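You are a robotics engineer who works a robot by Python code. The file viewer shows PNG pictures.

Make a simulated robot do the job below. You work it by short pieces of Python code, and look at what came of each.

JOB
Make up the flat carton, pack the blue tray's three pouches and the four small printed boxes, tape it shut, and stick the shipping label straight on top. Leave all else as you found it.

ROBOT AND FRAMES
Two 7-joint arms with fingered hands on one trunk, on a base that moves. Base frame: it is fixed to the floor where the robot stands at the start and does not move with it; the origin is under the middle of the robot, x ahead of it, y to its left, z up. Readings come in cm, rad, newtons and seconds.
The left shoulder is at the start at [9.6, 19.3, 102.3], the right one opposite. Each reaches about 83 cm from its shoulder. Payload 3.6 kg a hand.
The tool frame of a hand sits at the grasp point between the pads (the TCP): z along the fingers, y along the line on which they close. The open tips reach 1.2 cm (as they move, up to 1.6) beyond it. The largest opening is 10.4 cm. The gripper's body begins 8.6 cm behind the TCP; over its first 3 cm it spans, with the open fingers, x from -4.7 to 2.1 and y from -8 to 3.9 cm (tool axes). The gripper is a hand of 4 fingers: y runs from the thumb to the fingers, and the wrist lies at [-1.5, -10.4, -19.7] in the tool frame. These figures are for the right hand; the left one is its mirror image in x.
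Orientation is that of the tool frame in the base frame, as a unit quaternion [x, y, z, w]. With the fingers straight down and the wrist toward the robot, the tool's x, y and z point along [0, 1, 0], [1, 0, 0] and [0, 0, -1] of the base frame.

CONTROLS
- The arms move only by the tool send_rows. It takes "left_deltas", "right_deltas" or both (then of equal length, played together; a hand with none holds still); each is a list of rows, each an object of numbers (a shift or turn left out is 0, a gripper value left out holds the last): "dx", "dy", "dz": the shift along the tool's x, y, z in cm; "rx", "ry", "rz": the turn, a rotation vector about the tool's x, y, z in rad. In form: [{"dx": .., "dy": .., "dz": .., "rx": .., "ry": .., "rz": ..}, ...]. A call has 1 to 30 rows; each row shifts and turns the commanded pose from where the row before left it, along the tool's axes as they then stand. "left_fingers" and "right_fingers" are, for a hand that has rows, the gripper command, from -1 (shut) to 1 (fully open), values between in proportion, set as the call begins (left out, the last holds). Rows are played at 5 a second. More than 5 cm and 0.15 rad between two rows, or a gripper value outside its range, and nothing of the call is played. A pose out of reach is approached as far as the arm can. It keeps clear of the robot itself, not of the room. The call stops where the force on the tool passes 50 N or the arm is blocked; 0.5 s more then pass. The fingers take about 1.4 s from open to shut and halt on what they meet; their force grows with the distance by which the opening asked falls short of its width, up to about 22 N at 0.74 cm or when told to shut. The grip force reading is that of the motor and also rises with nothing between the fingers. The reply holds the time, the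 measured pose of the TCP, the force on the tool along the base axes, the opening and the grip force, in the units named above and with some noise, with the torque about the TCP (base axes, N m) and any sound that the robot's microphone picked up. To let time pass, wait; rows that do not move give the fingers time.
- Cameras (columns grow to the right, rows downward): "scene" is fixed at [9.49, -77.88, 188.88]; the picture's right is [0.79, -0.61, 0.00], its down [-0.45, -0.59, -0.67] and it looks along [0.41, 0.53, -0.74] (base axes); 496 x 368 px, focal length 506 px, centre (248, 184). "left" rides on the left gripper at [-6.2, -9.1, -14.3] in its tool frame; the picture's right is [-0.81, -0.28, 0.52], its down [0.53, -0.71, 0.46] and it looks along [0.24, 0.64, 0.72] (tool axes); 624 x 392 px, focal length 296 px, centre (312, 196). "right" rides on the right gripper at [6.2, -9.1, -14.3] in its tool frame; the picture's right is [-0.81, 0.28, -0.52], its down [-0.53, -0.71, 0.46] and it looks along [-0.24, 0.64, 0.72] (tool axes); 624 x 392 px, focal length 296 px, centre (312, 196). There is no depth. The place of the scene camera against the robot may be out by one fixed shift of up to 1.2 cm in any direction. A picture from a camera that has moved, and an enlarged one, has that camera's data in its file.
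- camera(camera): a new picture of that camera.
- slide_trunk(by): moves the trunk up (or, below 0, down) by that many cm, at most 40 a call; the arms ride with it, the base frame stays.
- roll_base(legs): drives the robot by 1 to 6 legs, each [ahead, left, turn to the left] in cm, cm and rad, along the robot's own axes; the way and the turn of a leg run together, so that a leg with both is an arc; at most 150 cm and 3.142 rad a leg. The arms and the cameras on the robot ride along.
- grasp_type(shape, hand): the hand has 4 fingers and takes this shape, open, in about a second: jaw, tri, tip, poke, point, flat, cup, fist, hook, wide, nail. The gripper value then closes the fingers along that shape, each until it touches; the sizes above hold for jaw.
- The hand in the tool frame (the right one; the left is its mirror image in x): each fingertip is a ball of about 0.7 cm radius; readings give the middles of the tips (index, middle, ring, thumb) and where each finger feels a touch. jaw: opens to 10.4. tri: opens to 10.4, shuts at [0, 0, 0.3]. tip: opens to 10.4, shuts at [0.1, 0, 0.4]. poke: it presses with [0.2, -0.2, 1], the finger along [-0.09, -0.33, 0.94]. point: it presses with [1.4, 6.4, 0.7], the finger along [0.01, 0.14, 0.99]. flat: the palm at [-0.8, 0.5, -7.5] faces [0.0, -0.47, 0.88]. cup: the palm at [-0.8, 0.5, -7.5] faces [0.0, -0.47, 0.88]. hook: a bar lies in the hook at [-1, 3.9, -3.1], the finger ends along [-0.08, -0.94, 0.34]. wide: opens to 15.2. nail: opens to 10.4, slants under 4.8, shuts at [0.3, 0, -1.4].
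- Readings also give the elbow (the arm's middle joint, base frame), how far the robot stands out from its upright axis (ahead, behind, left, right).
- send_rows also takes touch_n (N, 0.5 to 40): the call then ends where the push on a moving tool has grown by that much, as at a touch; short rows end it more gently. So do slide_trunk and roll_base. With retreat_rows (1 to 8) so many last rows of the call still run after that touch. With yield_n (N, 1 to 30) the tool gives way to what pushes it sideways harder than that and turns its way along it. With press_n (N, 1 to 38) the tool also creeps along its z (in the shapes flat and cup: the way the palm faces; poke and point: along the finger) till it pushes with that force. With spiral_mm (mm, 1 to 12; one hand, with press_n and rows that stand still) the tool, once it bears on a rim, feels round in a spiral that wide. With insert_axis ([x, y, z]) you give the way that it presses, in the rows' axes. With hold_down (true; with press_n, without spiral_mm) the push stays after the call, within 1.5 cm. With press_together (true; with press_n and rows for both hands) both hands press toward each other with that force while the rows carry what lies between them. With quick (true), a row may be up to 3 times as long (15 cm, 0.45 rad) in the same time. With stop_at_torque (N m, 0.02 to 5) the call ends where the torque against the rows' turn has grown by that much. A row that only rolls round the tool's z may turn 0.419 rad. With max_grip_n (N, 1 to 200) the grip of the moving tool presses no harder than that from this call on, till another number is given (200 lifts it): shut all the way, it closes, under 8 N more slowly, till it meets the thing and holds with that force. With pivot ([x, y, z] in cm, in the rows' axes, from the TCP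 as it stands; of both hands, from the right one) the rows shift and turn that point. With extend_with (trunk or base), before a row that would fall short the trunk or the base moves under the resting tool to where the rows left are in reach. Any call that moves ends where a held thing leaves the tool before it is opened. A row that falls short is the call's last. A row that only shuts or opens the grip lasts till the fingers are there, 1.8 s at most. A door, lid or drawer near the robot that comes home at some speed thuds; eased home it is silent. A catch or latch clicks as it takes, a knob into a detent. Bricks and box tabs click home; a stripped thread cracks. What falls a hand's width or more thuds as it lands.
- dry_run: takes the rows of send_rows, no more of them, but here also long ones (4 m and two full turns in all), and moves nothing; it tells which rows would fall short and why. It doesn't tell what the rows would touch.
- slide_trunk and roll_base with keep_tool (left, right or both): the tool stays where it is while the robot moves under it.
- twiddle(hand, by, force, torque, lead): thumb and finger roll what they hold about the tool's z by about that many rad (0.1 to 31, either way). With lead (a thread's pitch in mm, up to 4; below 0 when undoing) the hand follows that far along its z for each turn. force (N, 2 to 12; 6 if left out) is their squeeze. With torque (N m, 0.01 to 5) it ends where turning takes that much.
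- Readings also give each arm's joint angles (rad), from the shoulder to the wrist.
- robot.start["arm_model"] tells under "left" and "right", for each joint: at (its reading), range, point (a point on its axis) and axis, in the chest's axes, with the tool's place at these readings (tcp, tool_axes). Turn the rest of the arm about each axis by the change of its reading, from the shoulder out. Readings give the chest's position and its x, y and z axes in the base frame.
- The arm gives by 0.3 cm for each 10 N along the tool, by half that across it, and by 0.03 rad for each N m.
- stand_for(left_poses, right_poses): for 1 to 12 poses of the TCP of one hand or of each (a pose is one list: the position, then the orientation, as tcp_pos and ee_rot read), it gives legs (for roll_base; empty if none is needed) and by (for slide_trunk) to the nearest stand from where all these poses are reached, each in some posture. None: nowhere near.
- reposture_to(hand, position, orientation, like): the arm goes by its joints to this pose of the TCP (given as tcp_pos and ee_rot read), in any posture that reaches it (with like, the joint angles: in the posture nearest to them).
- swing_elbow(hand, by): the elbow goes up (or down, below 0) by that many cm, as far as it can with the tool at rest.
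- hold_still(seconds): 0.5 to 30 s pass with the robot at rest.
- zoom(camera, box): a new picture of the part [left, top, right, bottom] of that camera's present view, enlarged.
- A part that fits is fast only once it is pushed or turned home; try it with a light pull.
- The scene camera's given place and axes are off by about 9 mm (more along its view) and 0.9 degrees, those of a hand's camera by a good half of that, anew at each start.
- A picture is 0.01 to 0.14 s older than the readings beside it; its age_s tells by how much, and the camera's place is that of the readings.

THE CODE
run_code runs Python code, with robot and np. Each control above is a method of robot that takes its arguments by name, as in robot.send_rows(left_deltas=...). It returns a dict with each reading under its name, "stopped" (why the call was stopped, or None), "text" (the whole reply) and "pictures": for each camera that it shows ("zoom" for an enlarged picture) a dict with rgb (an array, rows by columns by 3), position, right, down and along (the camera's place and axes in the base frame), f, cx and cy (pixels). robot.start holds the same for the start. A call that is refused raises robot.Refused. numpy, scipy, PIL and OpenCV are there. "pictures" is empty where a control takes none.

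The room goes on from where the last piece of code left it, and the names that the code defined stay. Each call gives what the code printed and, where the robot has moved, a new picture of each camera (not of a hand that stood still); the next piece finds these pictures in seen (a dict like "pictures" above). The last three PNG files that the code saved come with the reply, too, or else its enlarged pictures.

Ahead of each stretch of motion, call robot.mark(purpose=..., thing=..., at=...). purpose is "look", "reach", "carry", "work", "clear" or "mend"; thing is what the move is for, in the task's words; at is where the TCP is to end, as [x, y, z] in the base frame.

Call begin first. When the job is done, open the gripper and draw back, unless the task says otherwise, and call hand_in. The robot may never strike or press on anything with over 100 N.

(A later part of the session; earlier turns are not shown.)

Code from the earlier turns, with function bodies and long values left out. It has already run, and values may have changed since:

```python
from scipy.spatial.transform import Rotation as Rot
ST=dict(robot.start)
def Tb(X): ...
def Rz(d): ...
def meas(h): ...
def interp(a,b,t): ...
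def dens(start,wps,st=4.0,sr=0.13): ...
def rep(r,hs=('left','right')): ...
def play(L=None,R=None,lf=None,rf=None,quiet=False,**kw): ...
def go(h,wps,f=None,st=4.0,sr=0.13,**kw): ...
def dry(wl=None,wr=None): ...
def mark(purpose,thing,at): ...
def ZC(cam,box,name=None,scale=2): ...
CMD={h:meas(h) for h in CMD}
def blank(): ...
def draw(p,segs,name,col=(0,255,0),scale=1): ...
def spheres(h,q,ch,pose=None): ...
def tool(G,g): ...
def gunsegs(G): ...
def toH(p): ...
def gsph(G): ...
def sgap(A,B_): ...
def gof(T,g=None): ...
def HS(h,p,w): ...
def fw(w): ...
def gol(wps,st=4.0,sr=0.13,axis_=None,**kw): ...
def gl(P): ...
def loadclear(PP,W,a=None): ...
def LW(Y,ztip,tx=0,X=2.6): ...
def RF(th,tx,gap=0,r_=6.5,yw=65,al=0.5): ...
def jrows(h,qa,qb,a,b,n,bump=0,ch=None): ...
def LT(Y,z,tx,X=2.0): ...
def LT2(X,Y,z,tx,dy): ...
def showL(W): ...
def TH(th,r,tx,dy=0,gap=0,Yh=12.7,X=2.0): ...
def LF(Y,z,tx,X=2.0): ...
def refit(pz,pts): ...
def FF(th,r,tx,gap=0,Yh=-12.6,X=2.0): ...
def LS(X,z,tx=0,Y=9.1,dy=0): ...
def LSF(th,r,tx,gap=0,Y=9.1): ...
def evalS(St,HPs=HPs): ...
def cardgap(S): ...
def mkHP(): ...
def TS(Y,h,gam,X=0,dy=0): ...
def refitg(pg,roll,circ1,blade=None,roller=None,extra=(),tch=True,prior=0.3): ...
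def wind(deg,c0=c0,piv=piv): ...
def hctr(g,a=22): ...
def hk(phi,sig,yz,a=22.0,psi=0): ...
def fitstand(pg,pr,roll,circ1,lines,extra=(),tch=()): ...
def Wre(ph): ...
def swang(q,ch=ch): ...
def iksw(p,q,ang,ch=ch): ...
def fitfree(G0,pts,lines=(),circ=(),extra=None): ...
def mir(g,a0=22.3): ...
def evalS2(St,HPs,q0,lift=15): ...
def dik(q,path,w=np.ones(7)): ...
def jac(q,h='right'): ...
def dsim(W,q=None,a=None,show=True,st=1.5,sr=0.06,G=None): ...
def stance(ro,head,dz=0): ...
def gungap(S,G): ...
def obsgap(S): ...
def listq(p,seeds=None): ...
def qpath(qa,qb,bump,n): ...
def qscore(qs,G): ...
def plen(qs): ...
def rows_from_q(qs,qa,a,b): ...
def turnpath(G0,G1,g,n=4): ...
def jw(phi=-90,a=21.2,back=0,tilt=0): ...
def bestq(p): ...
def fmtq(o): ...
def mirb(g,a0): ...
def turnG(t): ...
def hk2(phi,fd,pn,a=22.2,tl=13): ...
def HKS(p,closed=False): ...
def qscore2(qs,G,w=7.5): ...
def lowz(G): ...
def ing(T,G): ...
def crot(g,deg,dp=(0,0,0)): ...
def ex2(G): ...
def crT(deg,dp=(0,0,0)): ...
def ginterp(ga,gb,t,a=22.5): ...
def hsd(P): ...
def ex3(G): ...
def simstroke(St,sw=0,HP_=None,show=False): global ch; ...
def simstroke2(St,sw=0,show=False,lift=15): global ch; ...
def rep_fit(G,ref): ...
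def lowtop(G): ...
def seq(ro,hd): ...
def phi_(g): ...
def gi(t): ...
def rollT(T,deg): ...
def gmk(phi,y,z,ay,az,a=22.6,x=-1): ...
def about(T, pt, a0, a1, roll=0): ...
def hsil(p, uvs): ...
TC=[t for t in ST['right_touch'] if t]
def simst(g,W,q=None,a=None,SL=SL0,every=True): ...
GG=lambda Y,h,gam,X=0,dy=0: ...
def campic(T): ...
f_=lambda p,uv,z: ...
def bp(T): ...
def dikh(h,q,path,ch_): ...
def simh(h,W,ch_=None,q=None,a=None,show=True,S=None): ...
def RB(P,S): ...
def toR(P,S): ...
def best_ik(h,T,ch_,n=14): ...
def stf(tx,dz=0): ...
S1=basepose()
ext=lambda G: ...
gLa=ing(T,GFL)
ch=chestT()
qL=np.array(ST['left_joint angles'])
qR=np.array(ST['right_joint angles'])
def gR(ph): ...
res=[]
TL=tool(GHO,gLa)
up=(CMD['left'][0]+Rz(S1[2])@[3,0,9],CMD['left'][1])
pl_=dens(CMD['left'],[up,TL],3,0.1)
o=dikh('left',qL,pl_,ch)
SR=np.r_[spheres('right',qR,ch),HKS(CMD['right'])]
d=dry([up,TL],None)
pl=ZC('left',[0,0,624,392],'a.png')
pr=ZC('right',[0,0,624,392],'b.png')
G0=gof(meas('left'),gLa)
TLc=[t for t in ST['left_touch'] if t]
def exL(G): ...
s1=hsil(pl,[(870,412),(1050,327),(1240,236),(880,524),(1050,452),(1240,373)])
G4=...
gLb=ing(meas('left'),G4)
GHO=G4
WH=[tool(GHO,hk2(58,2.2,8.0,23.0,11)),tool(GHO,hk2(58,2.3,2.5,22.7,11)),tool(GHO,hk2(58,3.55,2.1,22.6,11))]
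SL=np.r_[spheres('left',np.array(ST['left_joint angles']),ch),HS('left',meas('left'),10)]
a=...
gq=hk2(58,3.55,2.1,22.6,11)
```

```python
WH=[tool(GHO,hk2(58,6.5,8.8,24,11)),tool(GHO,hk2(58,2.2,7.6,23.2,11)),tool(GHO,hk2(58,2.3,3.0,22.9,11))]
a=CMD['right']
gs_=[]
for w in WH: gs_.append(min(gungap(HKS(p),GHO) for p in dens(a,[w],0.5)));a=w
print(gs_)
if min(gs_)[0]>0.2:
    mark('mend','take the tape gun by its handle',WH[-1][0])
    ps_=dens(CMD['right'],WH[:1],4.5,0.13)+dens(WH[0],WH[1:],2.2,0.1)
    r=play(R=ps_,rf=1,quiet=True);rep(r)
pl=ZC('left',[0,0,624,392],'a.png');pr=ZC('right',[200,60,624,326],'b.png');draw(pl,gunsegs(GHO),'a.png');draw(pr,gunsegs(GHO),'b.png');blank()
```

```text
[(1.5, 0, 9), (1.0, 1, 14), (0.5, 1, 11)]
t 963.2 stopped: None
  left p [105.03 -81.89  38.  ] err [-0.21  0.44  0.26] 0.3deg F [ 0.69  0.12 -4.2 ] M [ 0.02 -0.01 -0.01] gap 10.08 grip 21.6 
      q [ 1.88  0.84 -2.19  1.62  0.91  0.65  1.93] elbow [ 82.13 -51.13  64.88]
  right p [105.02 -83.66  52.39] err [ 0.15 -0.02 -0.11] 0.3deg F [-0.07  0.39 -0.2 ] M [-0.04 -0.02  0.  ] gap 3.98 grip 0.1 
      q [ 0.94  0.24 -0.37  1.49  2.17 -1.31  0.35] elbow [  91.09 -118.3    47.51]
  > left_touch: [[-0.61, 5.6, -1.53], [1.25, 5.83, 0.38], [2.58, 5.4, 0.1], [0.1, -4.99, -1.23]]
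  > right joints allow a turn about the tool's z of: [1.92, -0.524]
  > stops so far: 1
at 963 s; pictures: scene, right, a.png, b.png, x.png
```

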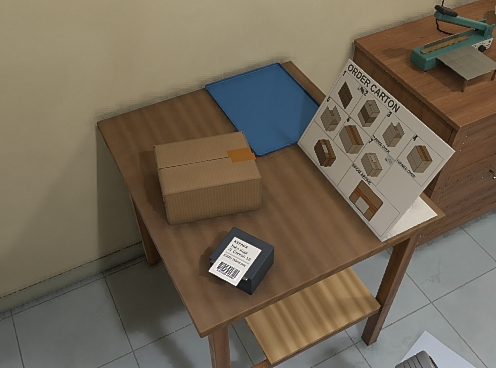

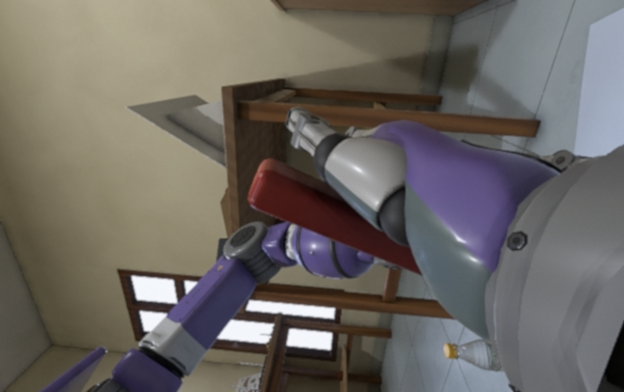

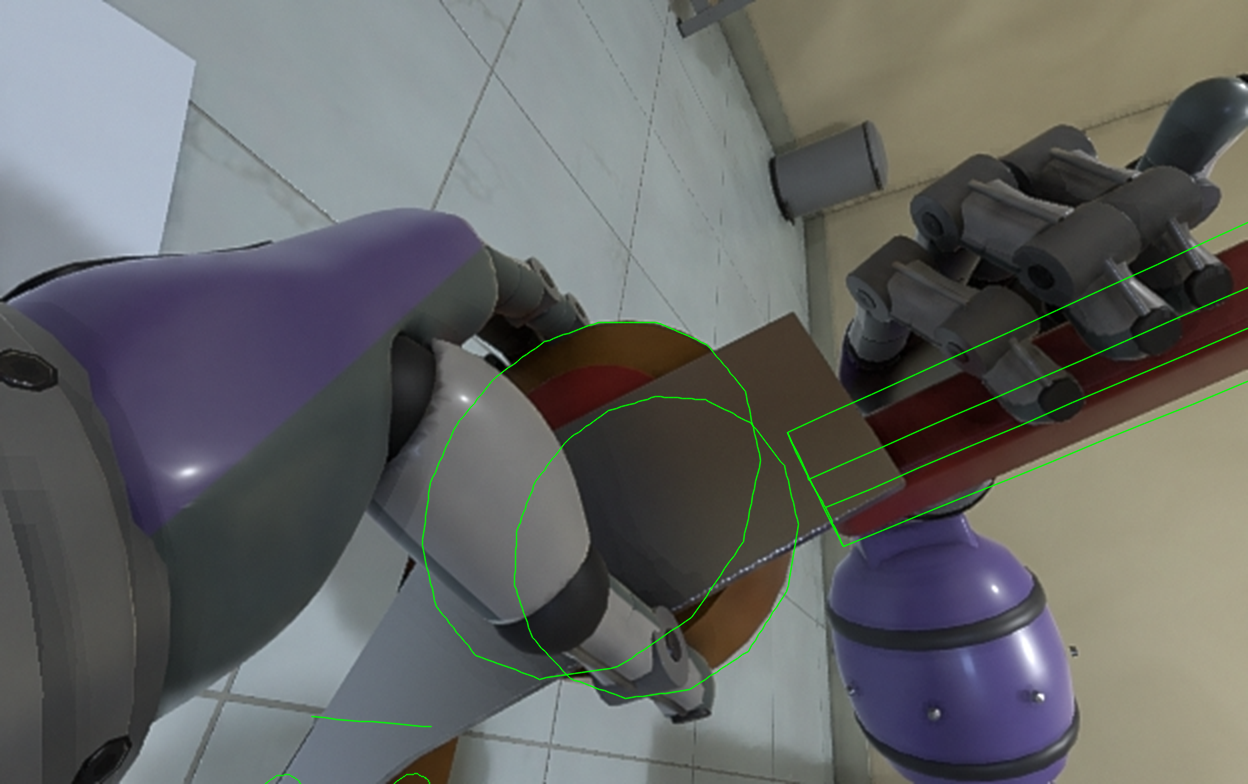

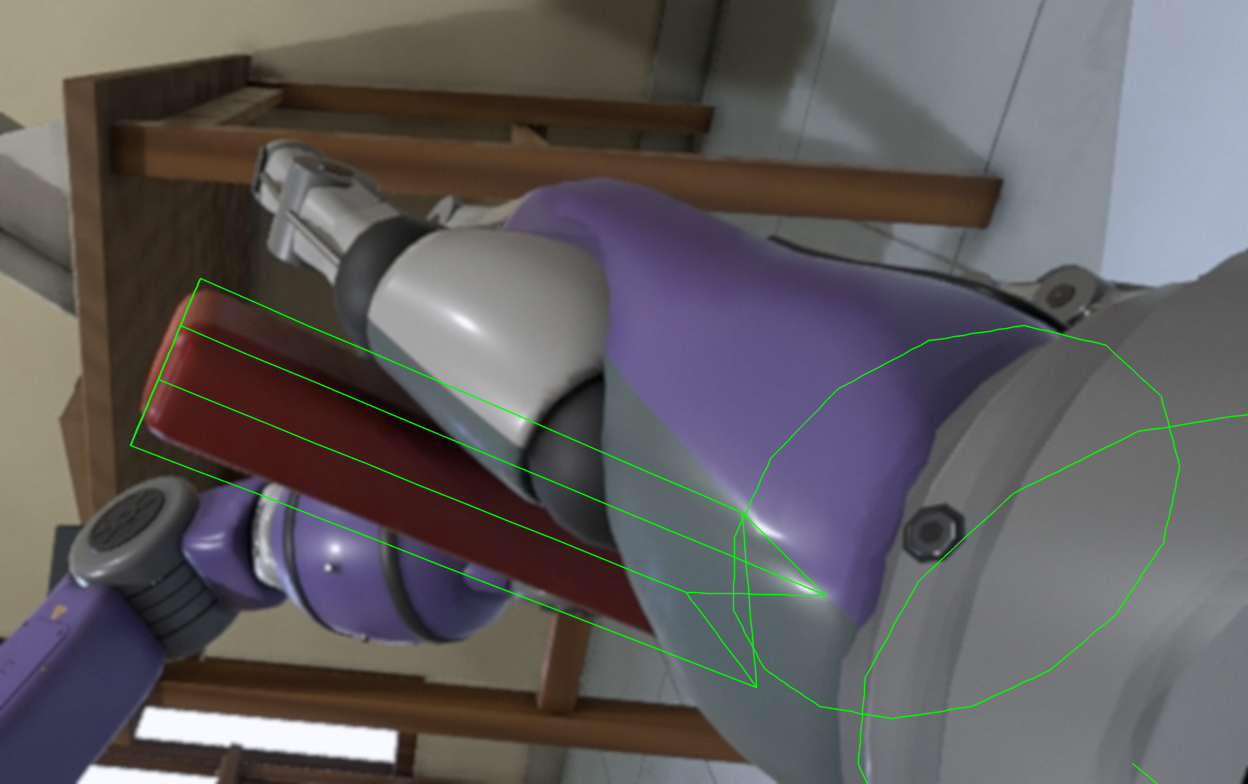

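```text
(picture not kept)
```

```python
def hst():
    print('R tips',ST['right_fingertips'][:3],'\nR touch',ST.get('right_touch'),'grip',ST['right_grasp_force'],'gap',ST['right_finger_gap'])
    Gn=GHO;F=Tb(ST['right_force']);M=Tb(ST['right_moment'])*100;hc=Gn[0]+Gn[1]@np.array([22.6,3.6,0]);Mh=M+np.cross(meas('right')[0]-hc,F)
    print('on R: F(abc)',(F@Gn[1]).round(1),'M at handle',(Mh@Gn[1]).round(0),'| L touch',ST.get('left_touch'),'LF',(Tb(ST['left_force'])@Gn[1]).round(1))
def hpic():
    global pl,pr
    pl=ZC('left',[330,20,624,300],'a.png');pr=ZC('right',[230,80,450,280],'b.png');draw(pl,gunsegs(GHO),'a.png');draw(pr,gunsegs(GHO),'b.png');blank()
W=[tool(GHO,hk2(58,2.6,2.15,22.8,11)),tool(GHO,hk2(58,3.6,1.95,22.8,11))]
r=go('right',W+[W[-1]],st=0.5,quiet=True,touch_n=1.8);rep(r,['right']);hst();hpic()
gn=ing(meas('right'),GHO);print(phi_(gn),hctr(gn,22.8),toH(hctr(gn,22.8)))
```

```text
t 964.6 stopped: None
  right p [103.86 -84.92  52.72] err [-0.07  0.03 -0.15] 0.3deg F [-0.08 -0.72  0.  ] M [ 0.03 -0.    0.06] gap 3.98 grip 0.0 
      q [ 0.9   0.27 -0.35  1.55  2.18 -1.31  0.37] elbow [  89.74 -119.46   47.22]
  > left_touch: [[-0.61, 5.52, -1.46], [1.24, 5.68, 0.39], [2.58, 5.39, 0.28], [0.02, -4.91, -1.2]]
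  > right joints allow a turn about the tool's z of: [2.094, -0.524]
  > stops so far: 1
R tips [[0.79, 3.4, -1.7], [-0.99, 3.77, -0.96], [-2.82, 3.06, -1.5]] 
R touch [[0.77, 0.41, -3.53], [-0.91, 0.16, -3.74], [-2.52, 0.34, -4.16], [2.29, -0.7, -6.91]] grip 0.0 gap 3.98
on R: F(abc) [ 0.  -0.1 -0.7] M at handle [10.  2.  0.] | L touch [[-0.61, 5.52, -1.46], [1.24, 5.68, 0.39], [2.58, 5.39, 0.28], [0.02, -4.91, -1.2]] LF [-3.9  1.4  0.2]
58.11748276386324 [-0.81  2.72 -4.08] [-0.81  3.57  1.97]
at 965 s; pictures: scene, right, a.png, b.png, x.png
```

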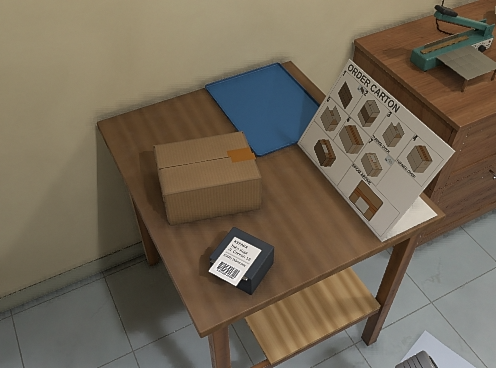

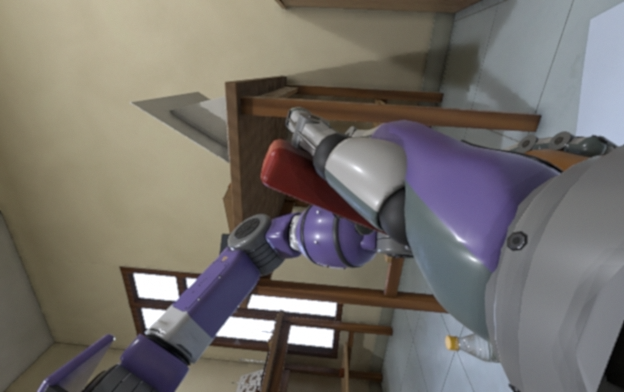

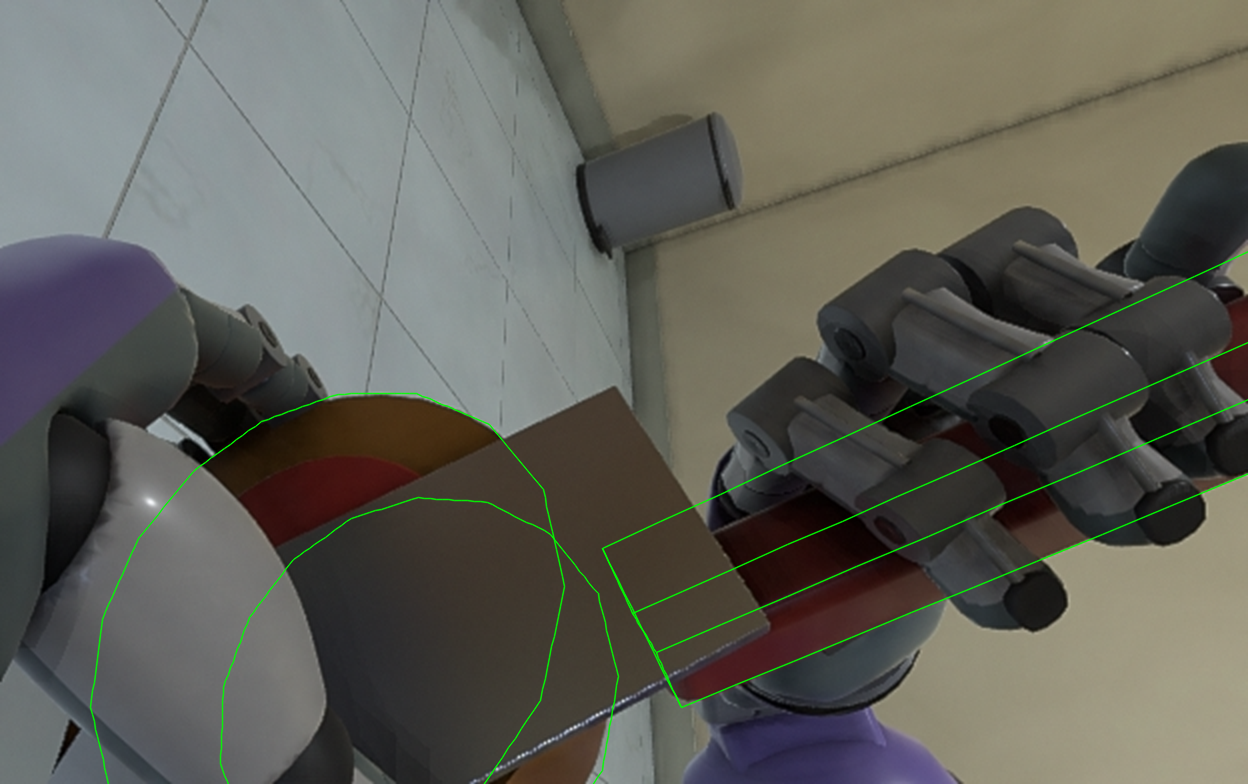

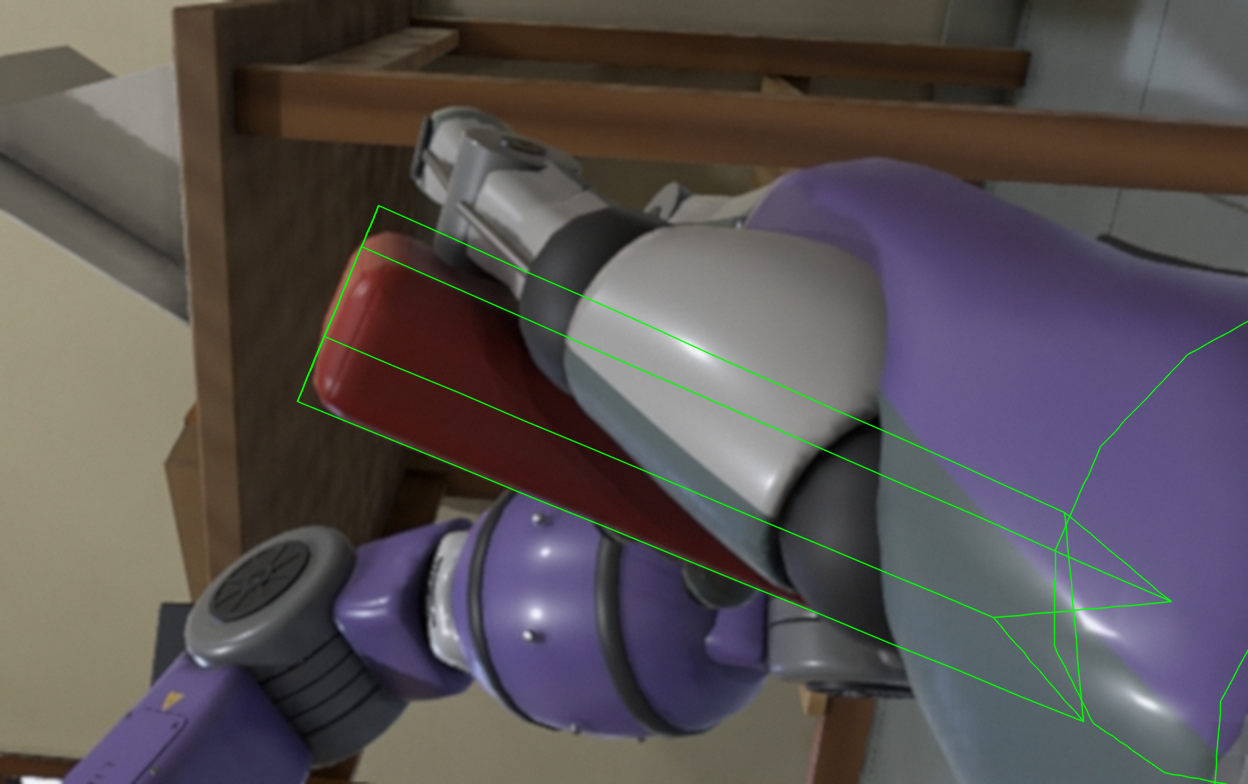

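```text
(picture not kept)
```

```python
def hst():
    print('R tips',ST['right_fingertips'][:3],'\nR touch',r.get('right_touch'),'grip',ST['right_grasp_force'],'gap',ST['right_finger_gap'])
    Gn=GHO;F=Tb(r.get('right_mean force',ST['right_force']));M=Tb(ST['right_moment'])*100;hc=Gn[0]+Gn[1]@np.array([22.6,3.6,0]);Mh=M+np.cross(meas('right')[0]-hc,F)
    print('on R: F(abc)',(F@Gn[1]).round(1),'M at handle',(Mh@Gn[1]).round(0),'| L touch',r.get('left_touch'),'LF',(Tb(ST['left_force'])@Gn[1]).round(1))
    gn=ing(meas('right'),GHO);print('phi %.1f'%phi_(gn),hctr(gn,22.8),toH(hctr(gn,22.8)).round(2))
W=[tool(GHO,hk2(58,3.85,1.55,22.8,10))]
r=go('right',W*3,st=0.3,quiet=True,touch_n=1.8);hst();hpic()
```

```text
R tips [[0.79, 3.4, -1.7], [-0.99, 3.77, -0.96], [-2.82, 3.06, -1.5]] 
R touch [None, None, None, [3.33, 0.89, -5.83]] grip 0.0 gap 3.98
on R: F(abc) [-0.7  0.9 -0.3] M at handle [ 5. -0. -0.] | L touch [[-0.62, 5.42, -1.36], [1.21, 5.58, 0.31], [2.61, 5.35, 0.18], [0.15, -4.98, -1.22]] LF [-3.9  0.6 -0.9]
phi 58.3 [-0.77  3.05 -4.21] [-0.77  3.8   1.7 ]
at 966 s; pictures: scene, right, a.png, b.png, x.png
```

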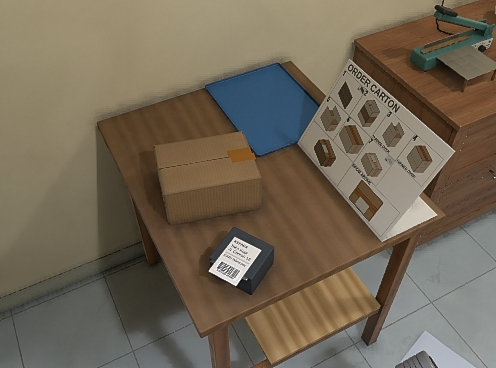

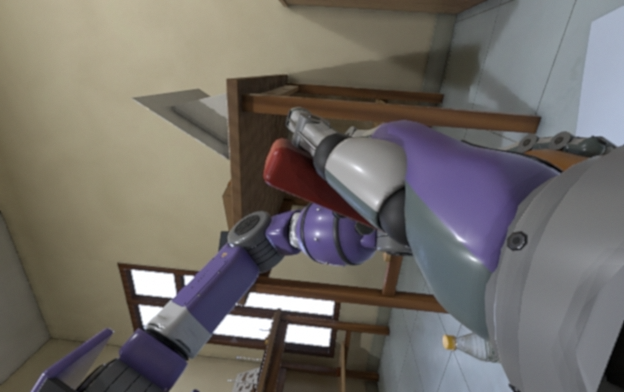

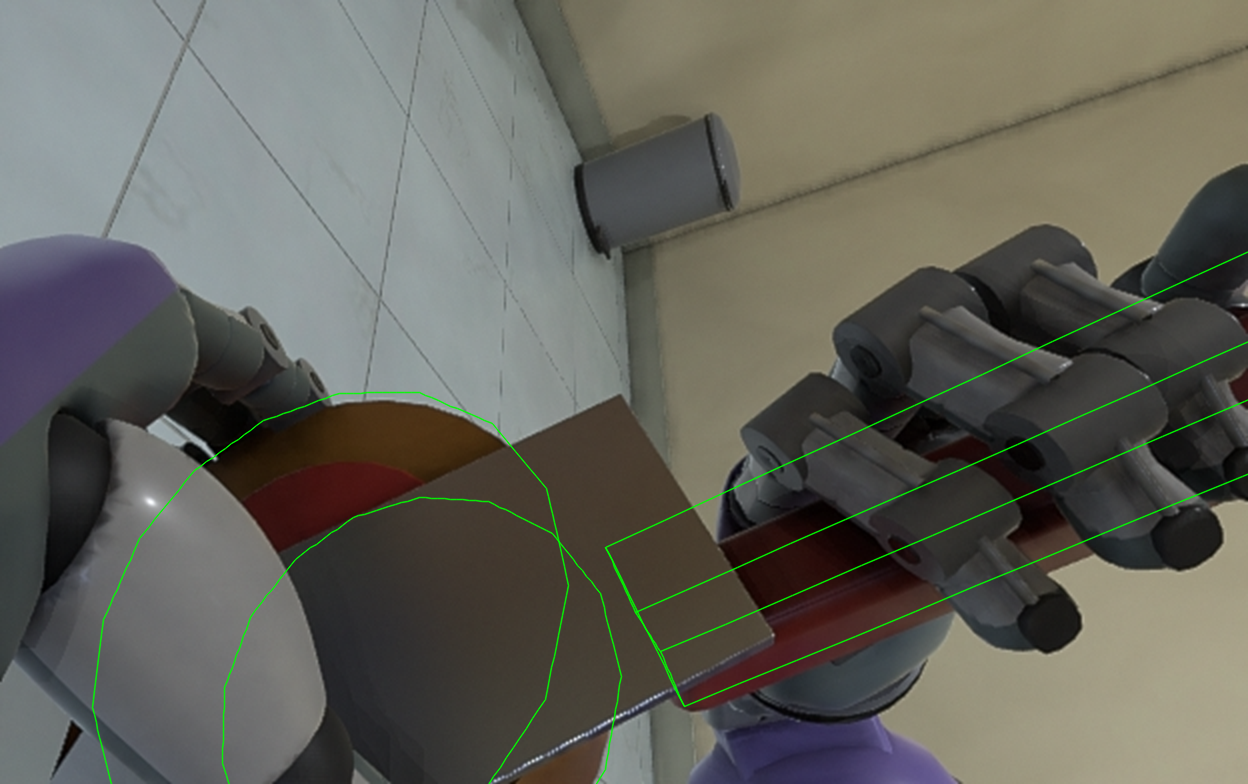

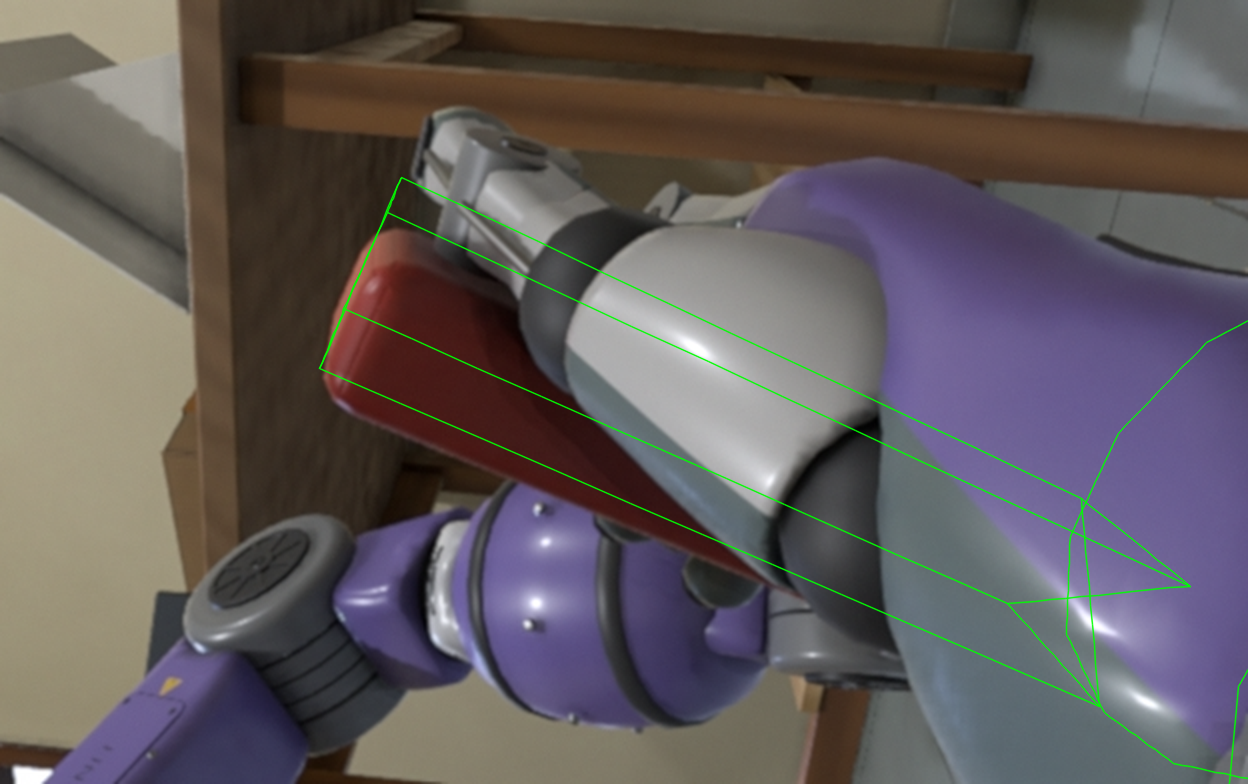

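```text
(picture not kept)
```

```python
gA=ing(CMD['right'],GHO)
T_=tool(GHO,crot(gA,5))
r=play(R=[interp(CMD['right'],T_,0.6),T_,T_,T_],rf=0.55,quiet=True);hst();hpic()
```

```text
R tips [[0.79, 2.38, -2.18], [-0.99, 2.25, -2.02], [-2.66, 1.78, -2.36]] 
R touch [[0.79, 2.09, -2.5], None, [-2.73, 2.73, -2.95], [2.9, 0.51, -6.19]] grip 2.6 gap 3.02
on R: F(abc) [0.1 1.4 0.2] M at handle [ 2. 10.  8.] | L touch [[-0.63, 5.55, -1.42], [1.2, 5.65, 0.38], [2.52, 5.31, 0.22], [0.12, -4.97, -1.28]] LF [-4.  -0.7 -0.8]
phi 53.2 [-0.86  2.95 -4.31] [-0.86  3.66  1.66]
at 967 s; pictures: scene, right, a.png, b.png, x.png
```

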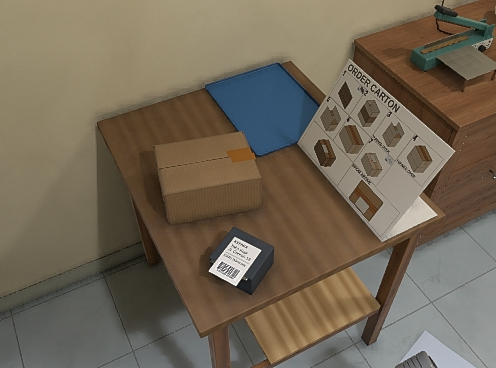

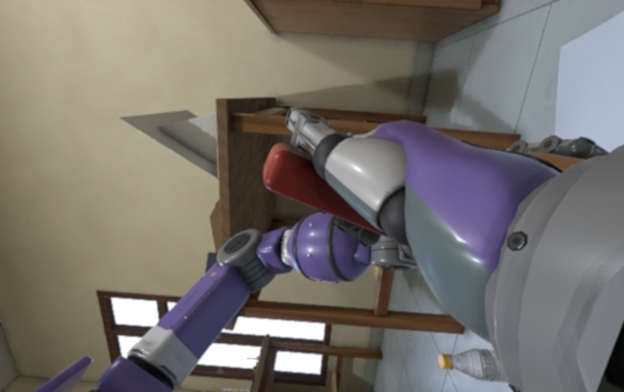

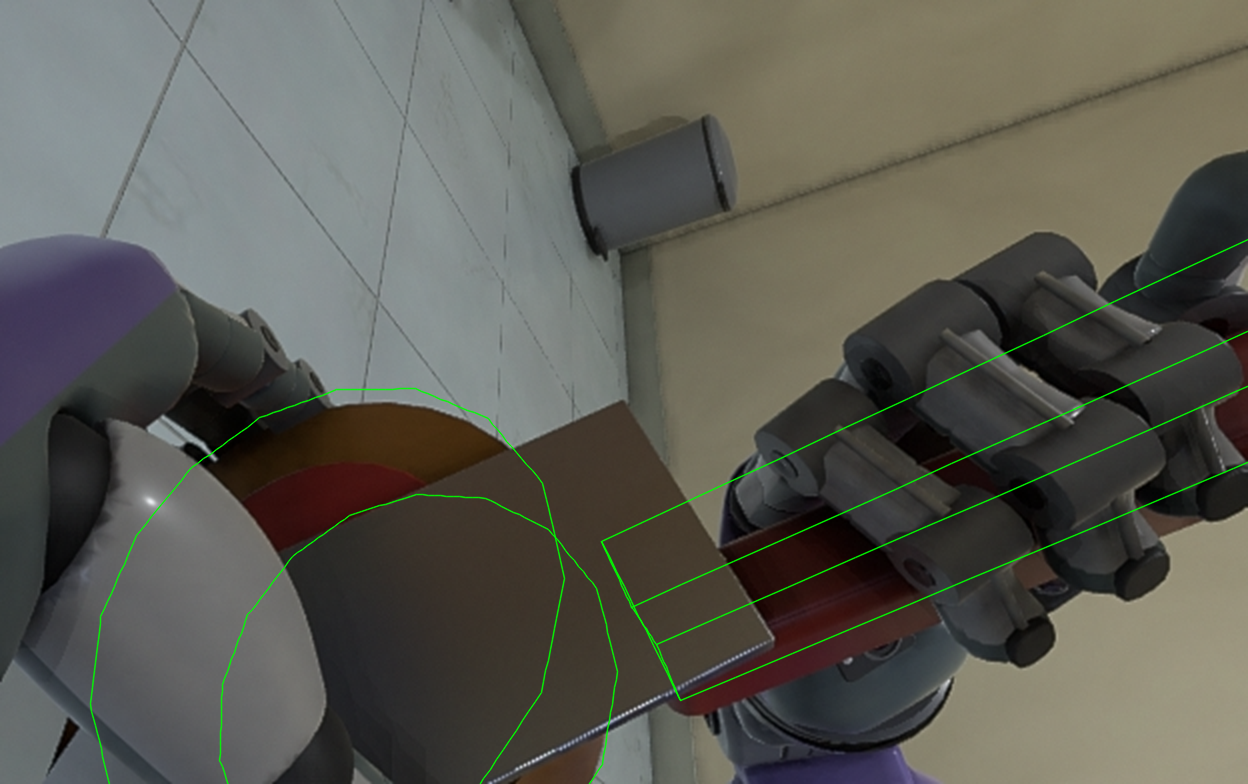

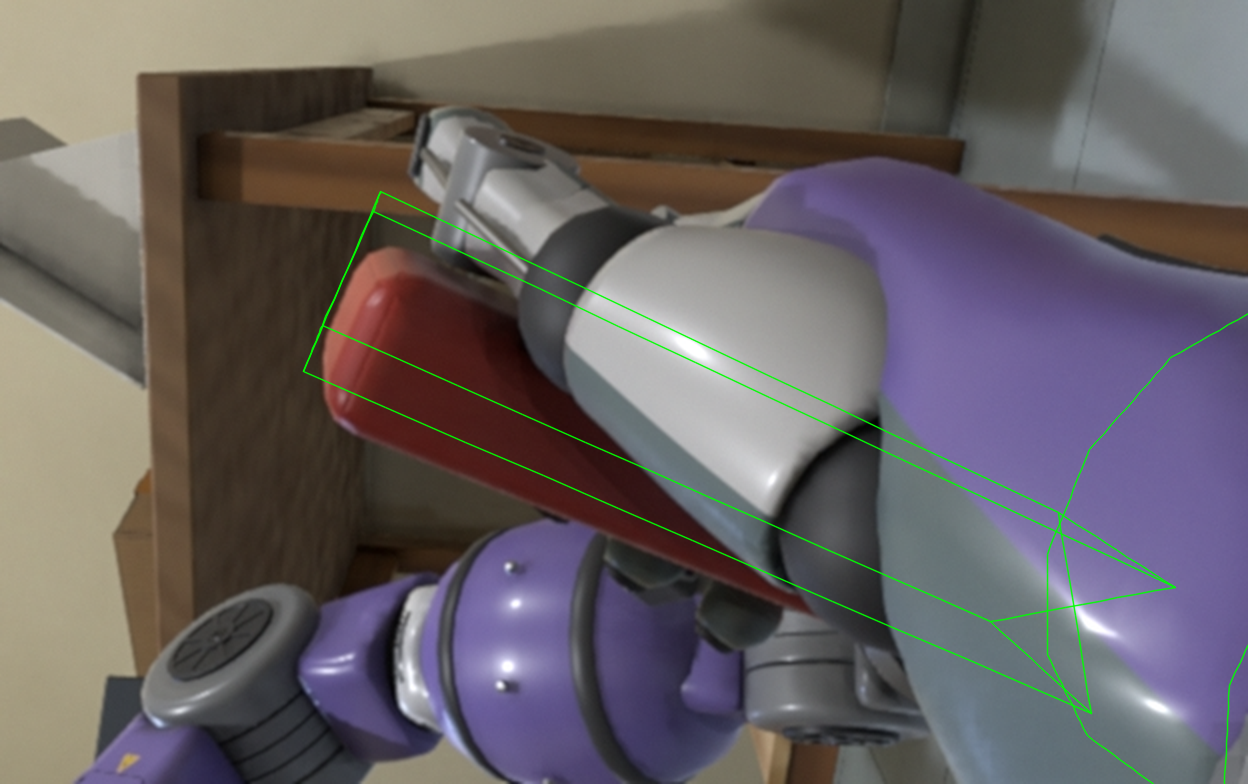

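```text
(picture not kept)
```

```python
T_=tool(GHO,crot(gA,15))
r=play(R=[interp(CMD['right'],T_,0.5),T_,T_,T_],rf=0.2,quiet=True);hst();hpic()
```

```text
R tips [[0.73, 2.04, -2.32], [-0.98, 1.49, -2.31], [-2.7, 1.23, -2.67]] 
R touch [[0.69, 1.75, -2.62], [-0.89, 1.77, -2.78], [-2.7, 2.08, -2.97], [2.95, 0.53, -6.28]] grip 8.6 gap 2.7
on R: F(abc) [0.7 1.1 1.8] M at handle [ 8. 31. 34.] | L touch [[-0.59, 5.55, -1.39], [1.18, 5.73, 0.44], [2.6, 5.31, 0.22], [0.1, -5.01, -1.13]] LF [-4.8 -0.8 -1.6]
phi 43.7 [-0.87  2.46 -4.5 ] [-0.87  3.14  1.72]
at 968 s; pictures: scene, right, a.png, b.png, x.png
```

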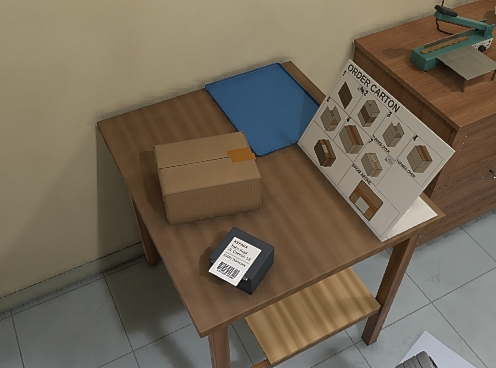

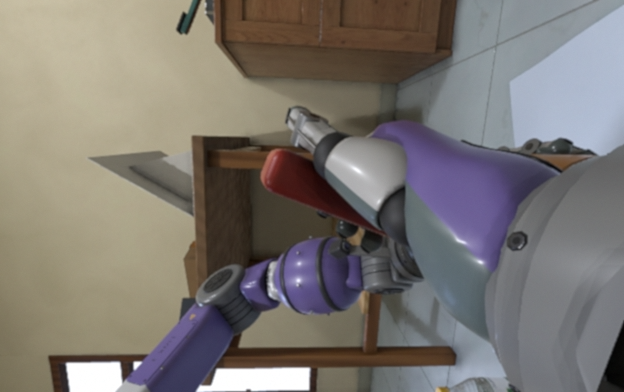

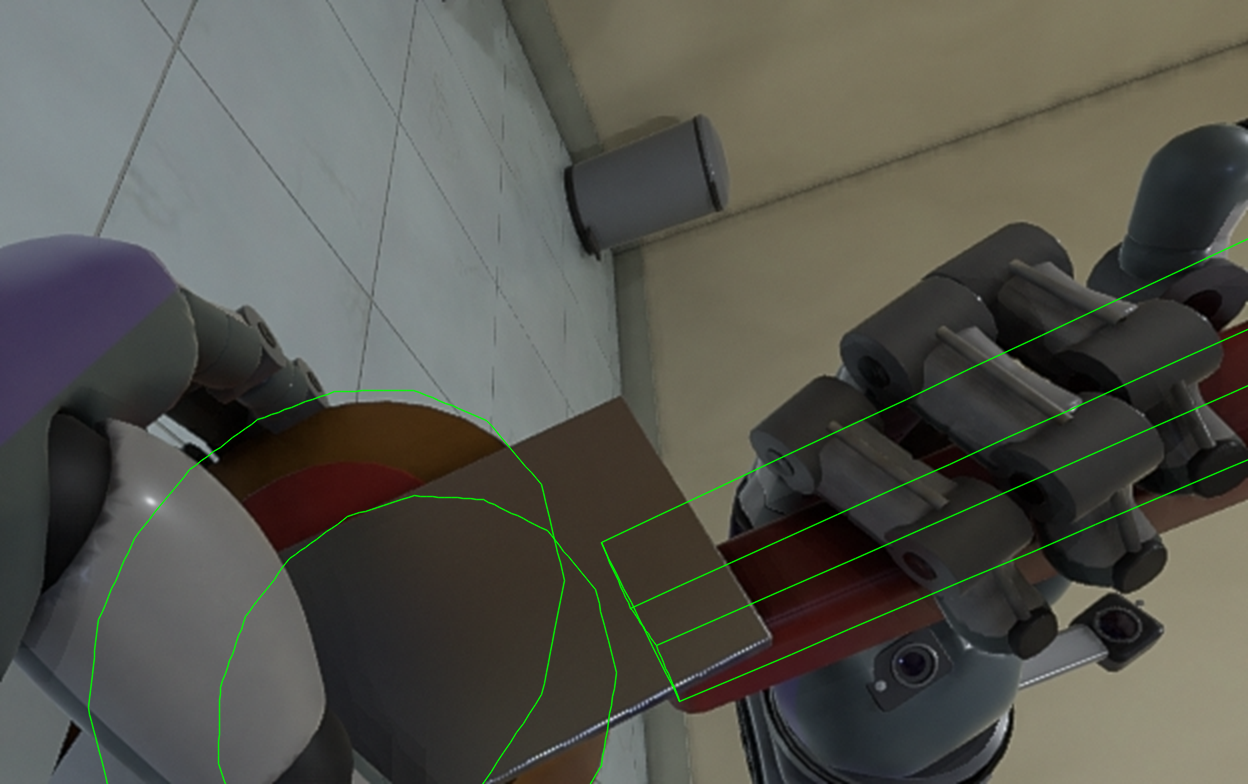

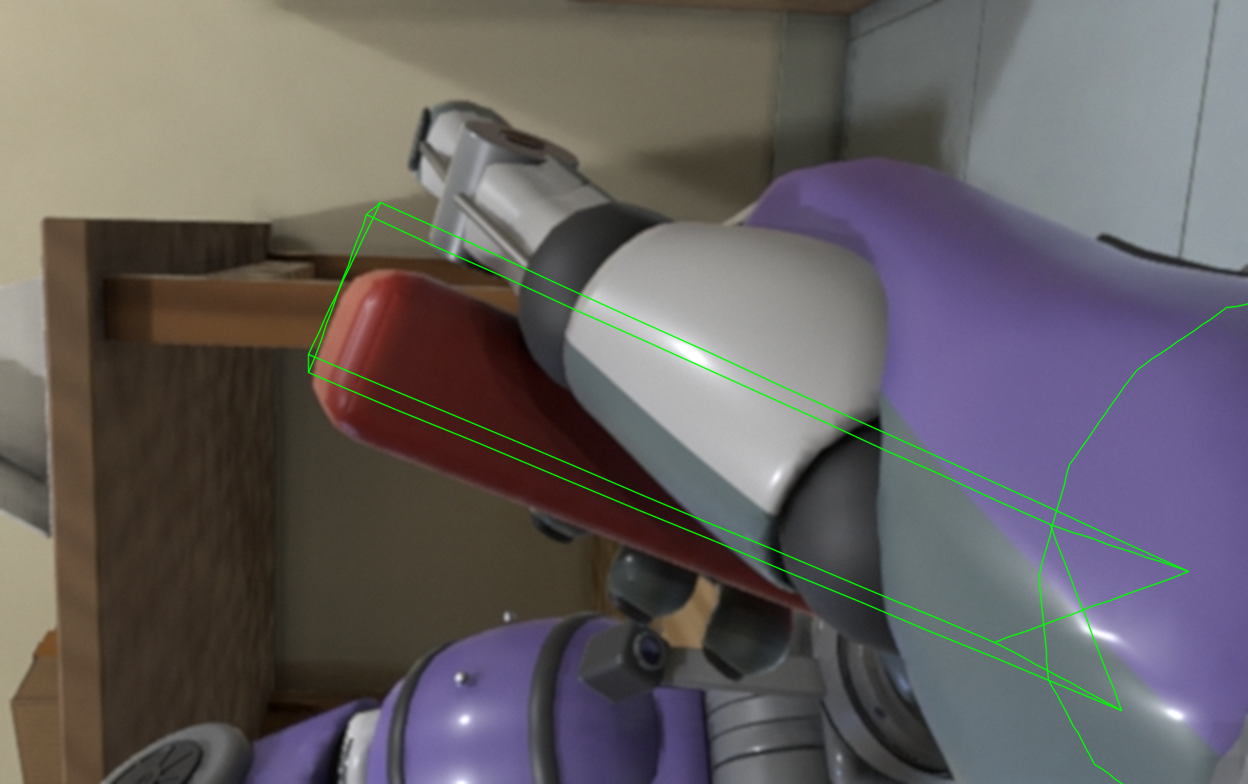

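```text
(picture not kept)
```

```python
def fitH(c1,c2,rl,hs_):
    global GHO,TC
    TC=[t for t in (r.get('right_touch') or []) if t]
    s2=hsil(pr,hs_)
    GHO=fitfree(GHO,[(pl,c1,(18.1,7.35,2.85)),(pl,c2,(18.15,1.82,2.85))],[],[(pl,rl,(10.5,5.95,2.45,5.4))],lambda G:s2(G)+[0.5*x for x in ex3(G)])
    gn=ing(meas('right'),GHO);a_=22.6+(-1-hctr(gn,22.6)[0])/gn[1][0][0];print('phi %.1f'%phi_(gn),'a %.1f'%a_,hctr(gn,a_),(gn[1][0]/gn[1][0][0]).round(2));return gn
gn=fitH((621,397),(770,638),[(230,452),(290,415),(350,401),(430,408),(505,443)],[(420,467),(600,537),(800,608),(430,281),(510,313),(326,330)])
hpic()
```

```text
res [ 0.13 -0.    0.12 -0.03  0.05  0.07  0.04  0.03  0.01  0.04  0.08  0.03  0.05  0.07  0.24  0.07  0.11  0.12  0.21]
phi 43.8 a 22.9 [-1.    1.69 -4.65] [ 1.   -0.18  0.12]
at 968 s; pictures: a.png, b.png, x.png
```

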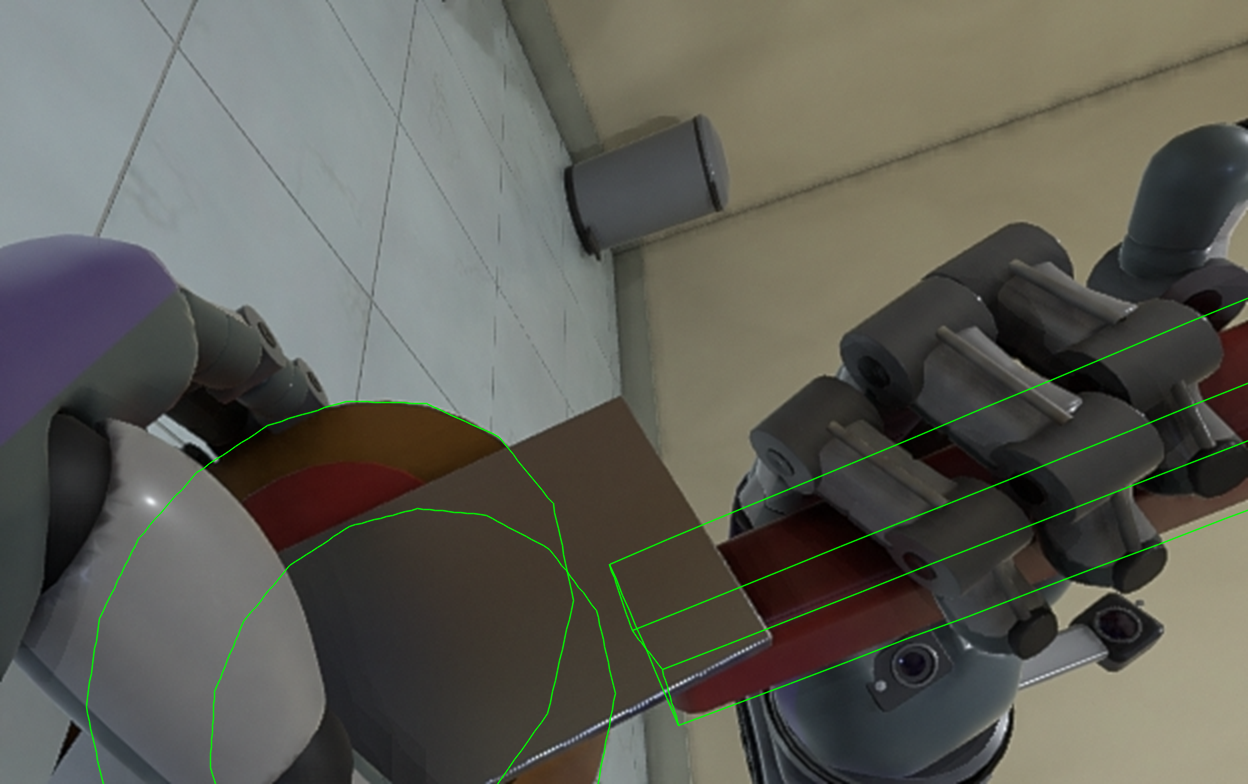

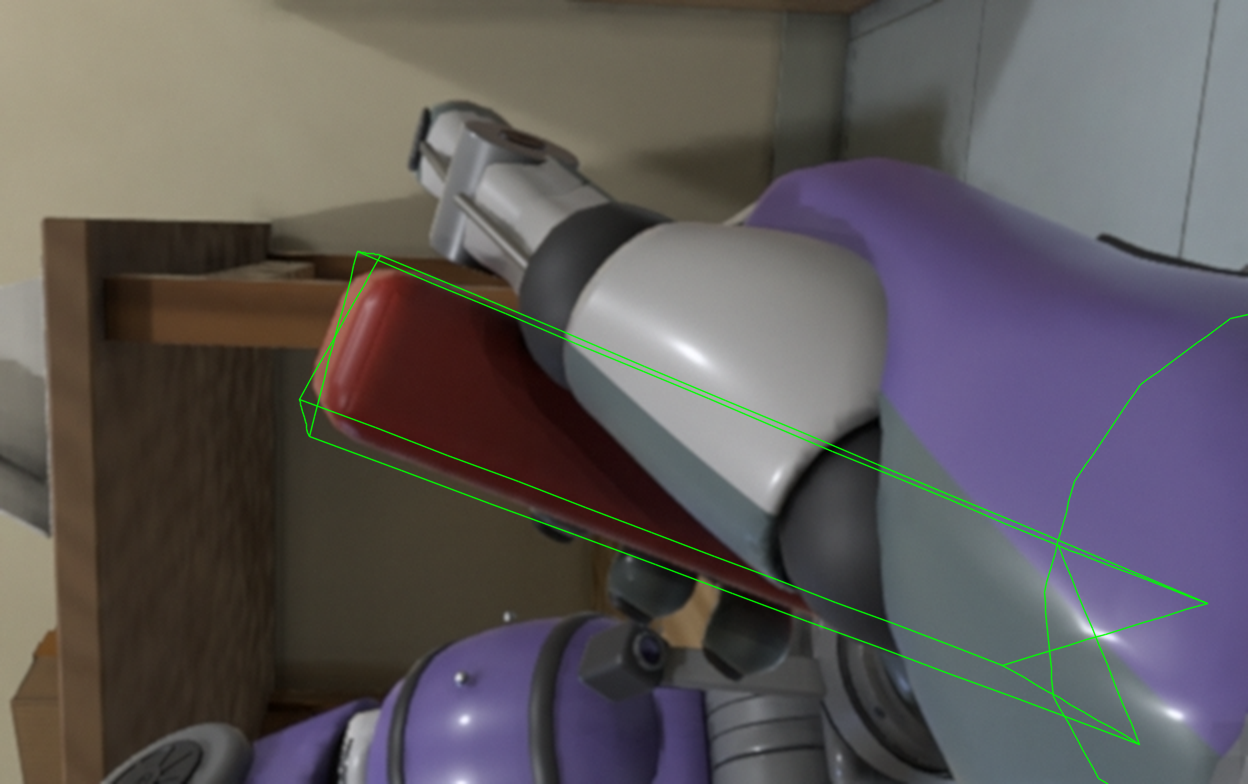

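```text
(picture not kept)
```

```python
T_=about(CMD['right'],(2.95,0.53,-6.28),(1,-0.18,0.12),(1,-0.21,0.18),-4)
r=play(R=[interp(CMD['right'],T_,0.5),T_,T_,T_],rf=-0.1,quiet=True);hst();print(np.array(ST['right_joint angles']));hpic()
```

```text
R tips [[0.72, 1.68, -2.29], [-1.1, 0.71, -2.7], [-2.79, 0.9, -3.04]] 
R touch [[0.64, 1.42, -2.76], [-1.07, 1.55, -2.82], [-3.22, 4.0, -4.44], [3.0, 0.46, -6.3]] grip 20.5 gap 2.46
on R: F(abc) [0.2 4.3 1.2] M at handle [-5. 32.  5.] | L touch [[-0.6, 5.53, -1.42], [1.19, 5.55, 0.41], [2.64, 5.29, 0.17], [0.06, -5.06, -1.2]] LF [-3.  -2.9 -2.4]
phi 39.8 [-1.11  1.57 -4.82] [-1.11  2.21  1.86]
[ 0.71  0.29 -0.33  1.84  1.99 -0.91  0.54]
at 969 s; pictures: scene, right, a.png, b.png, x.png
```

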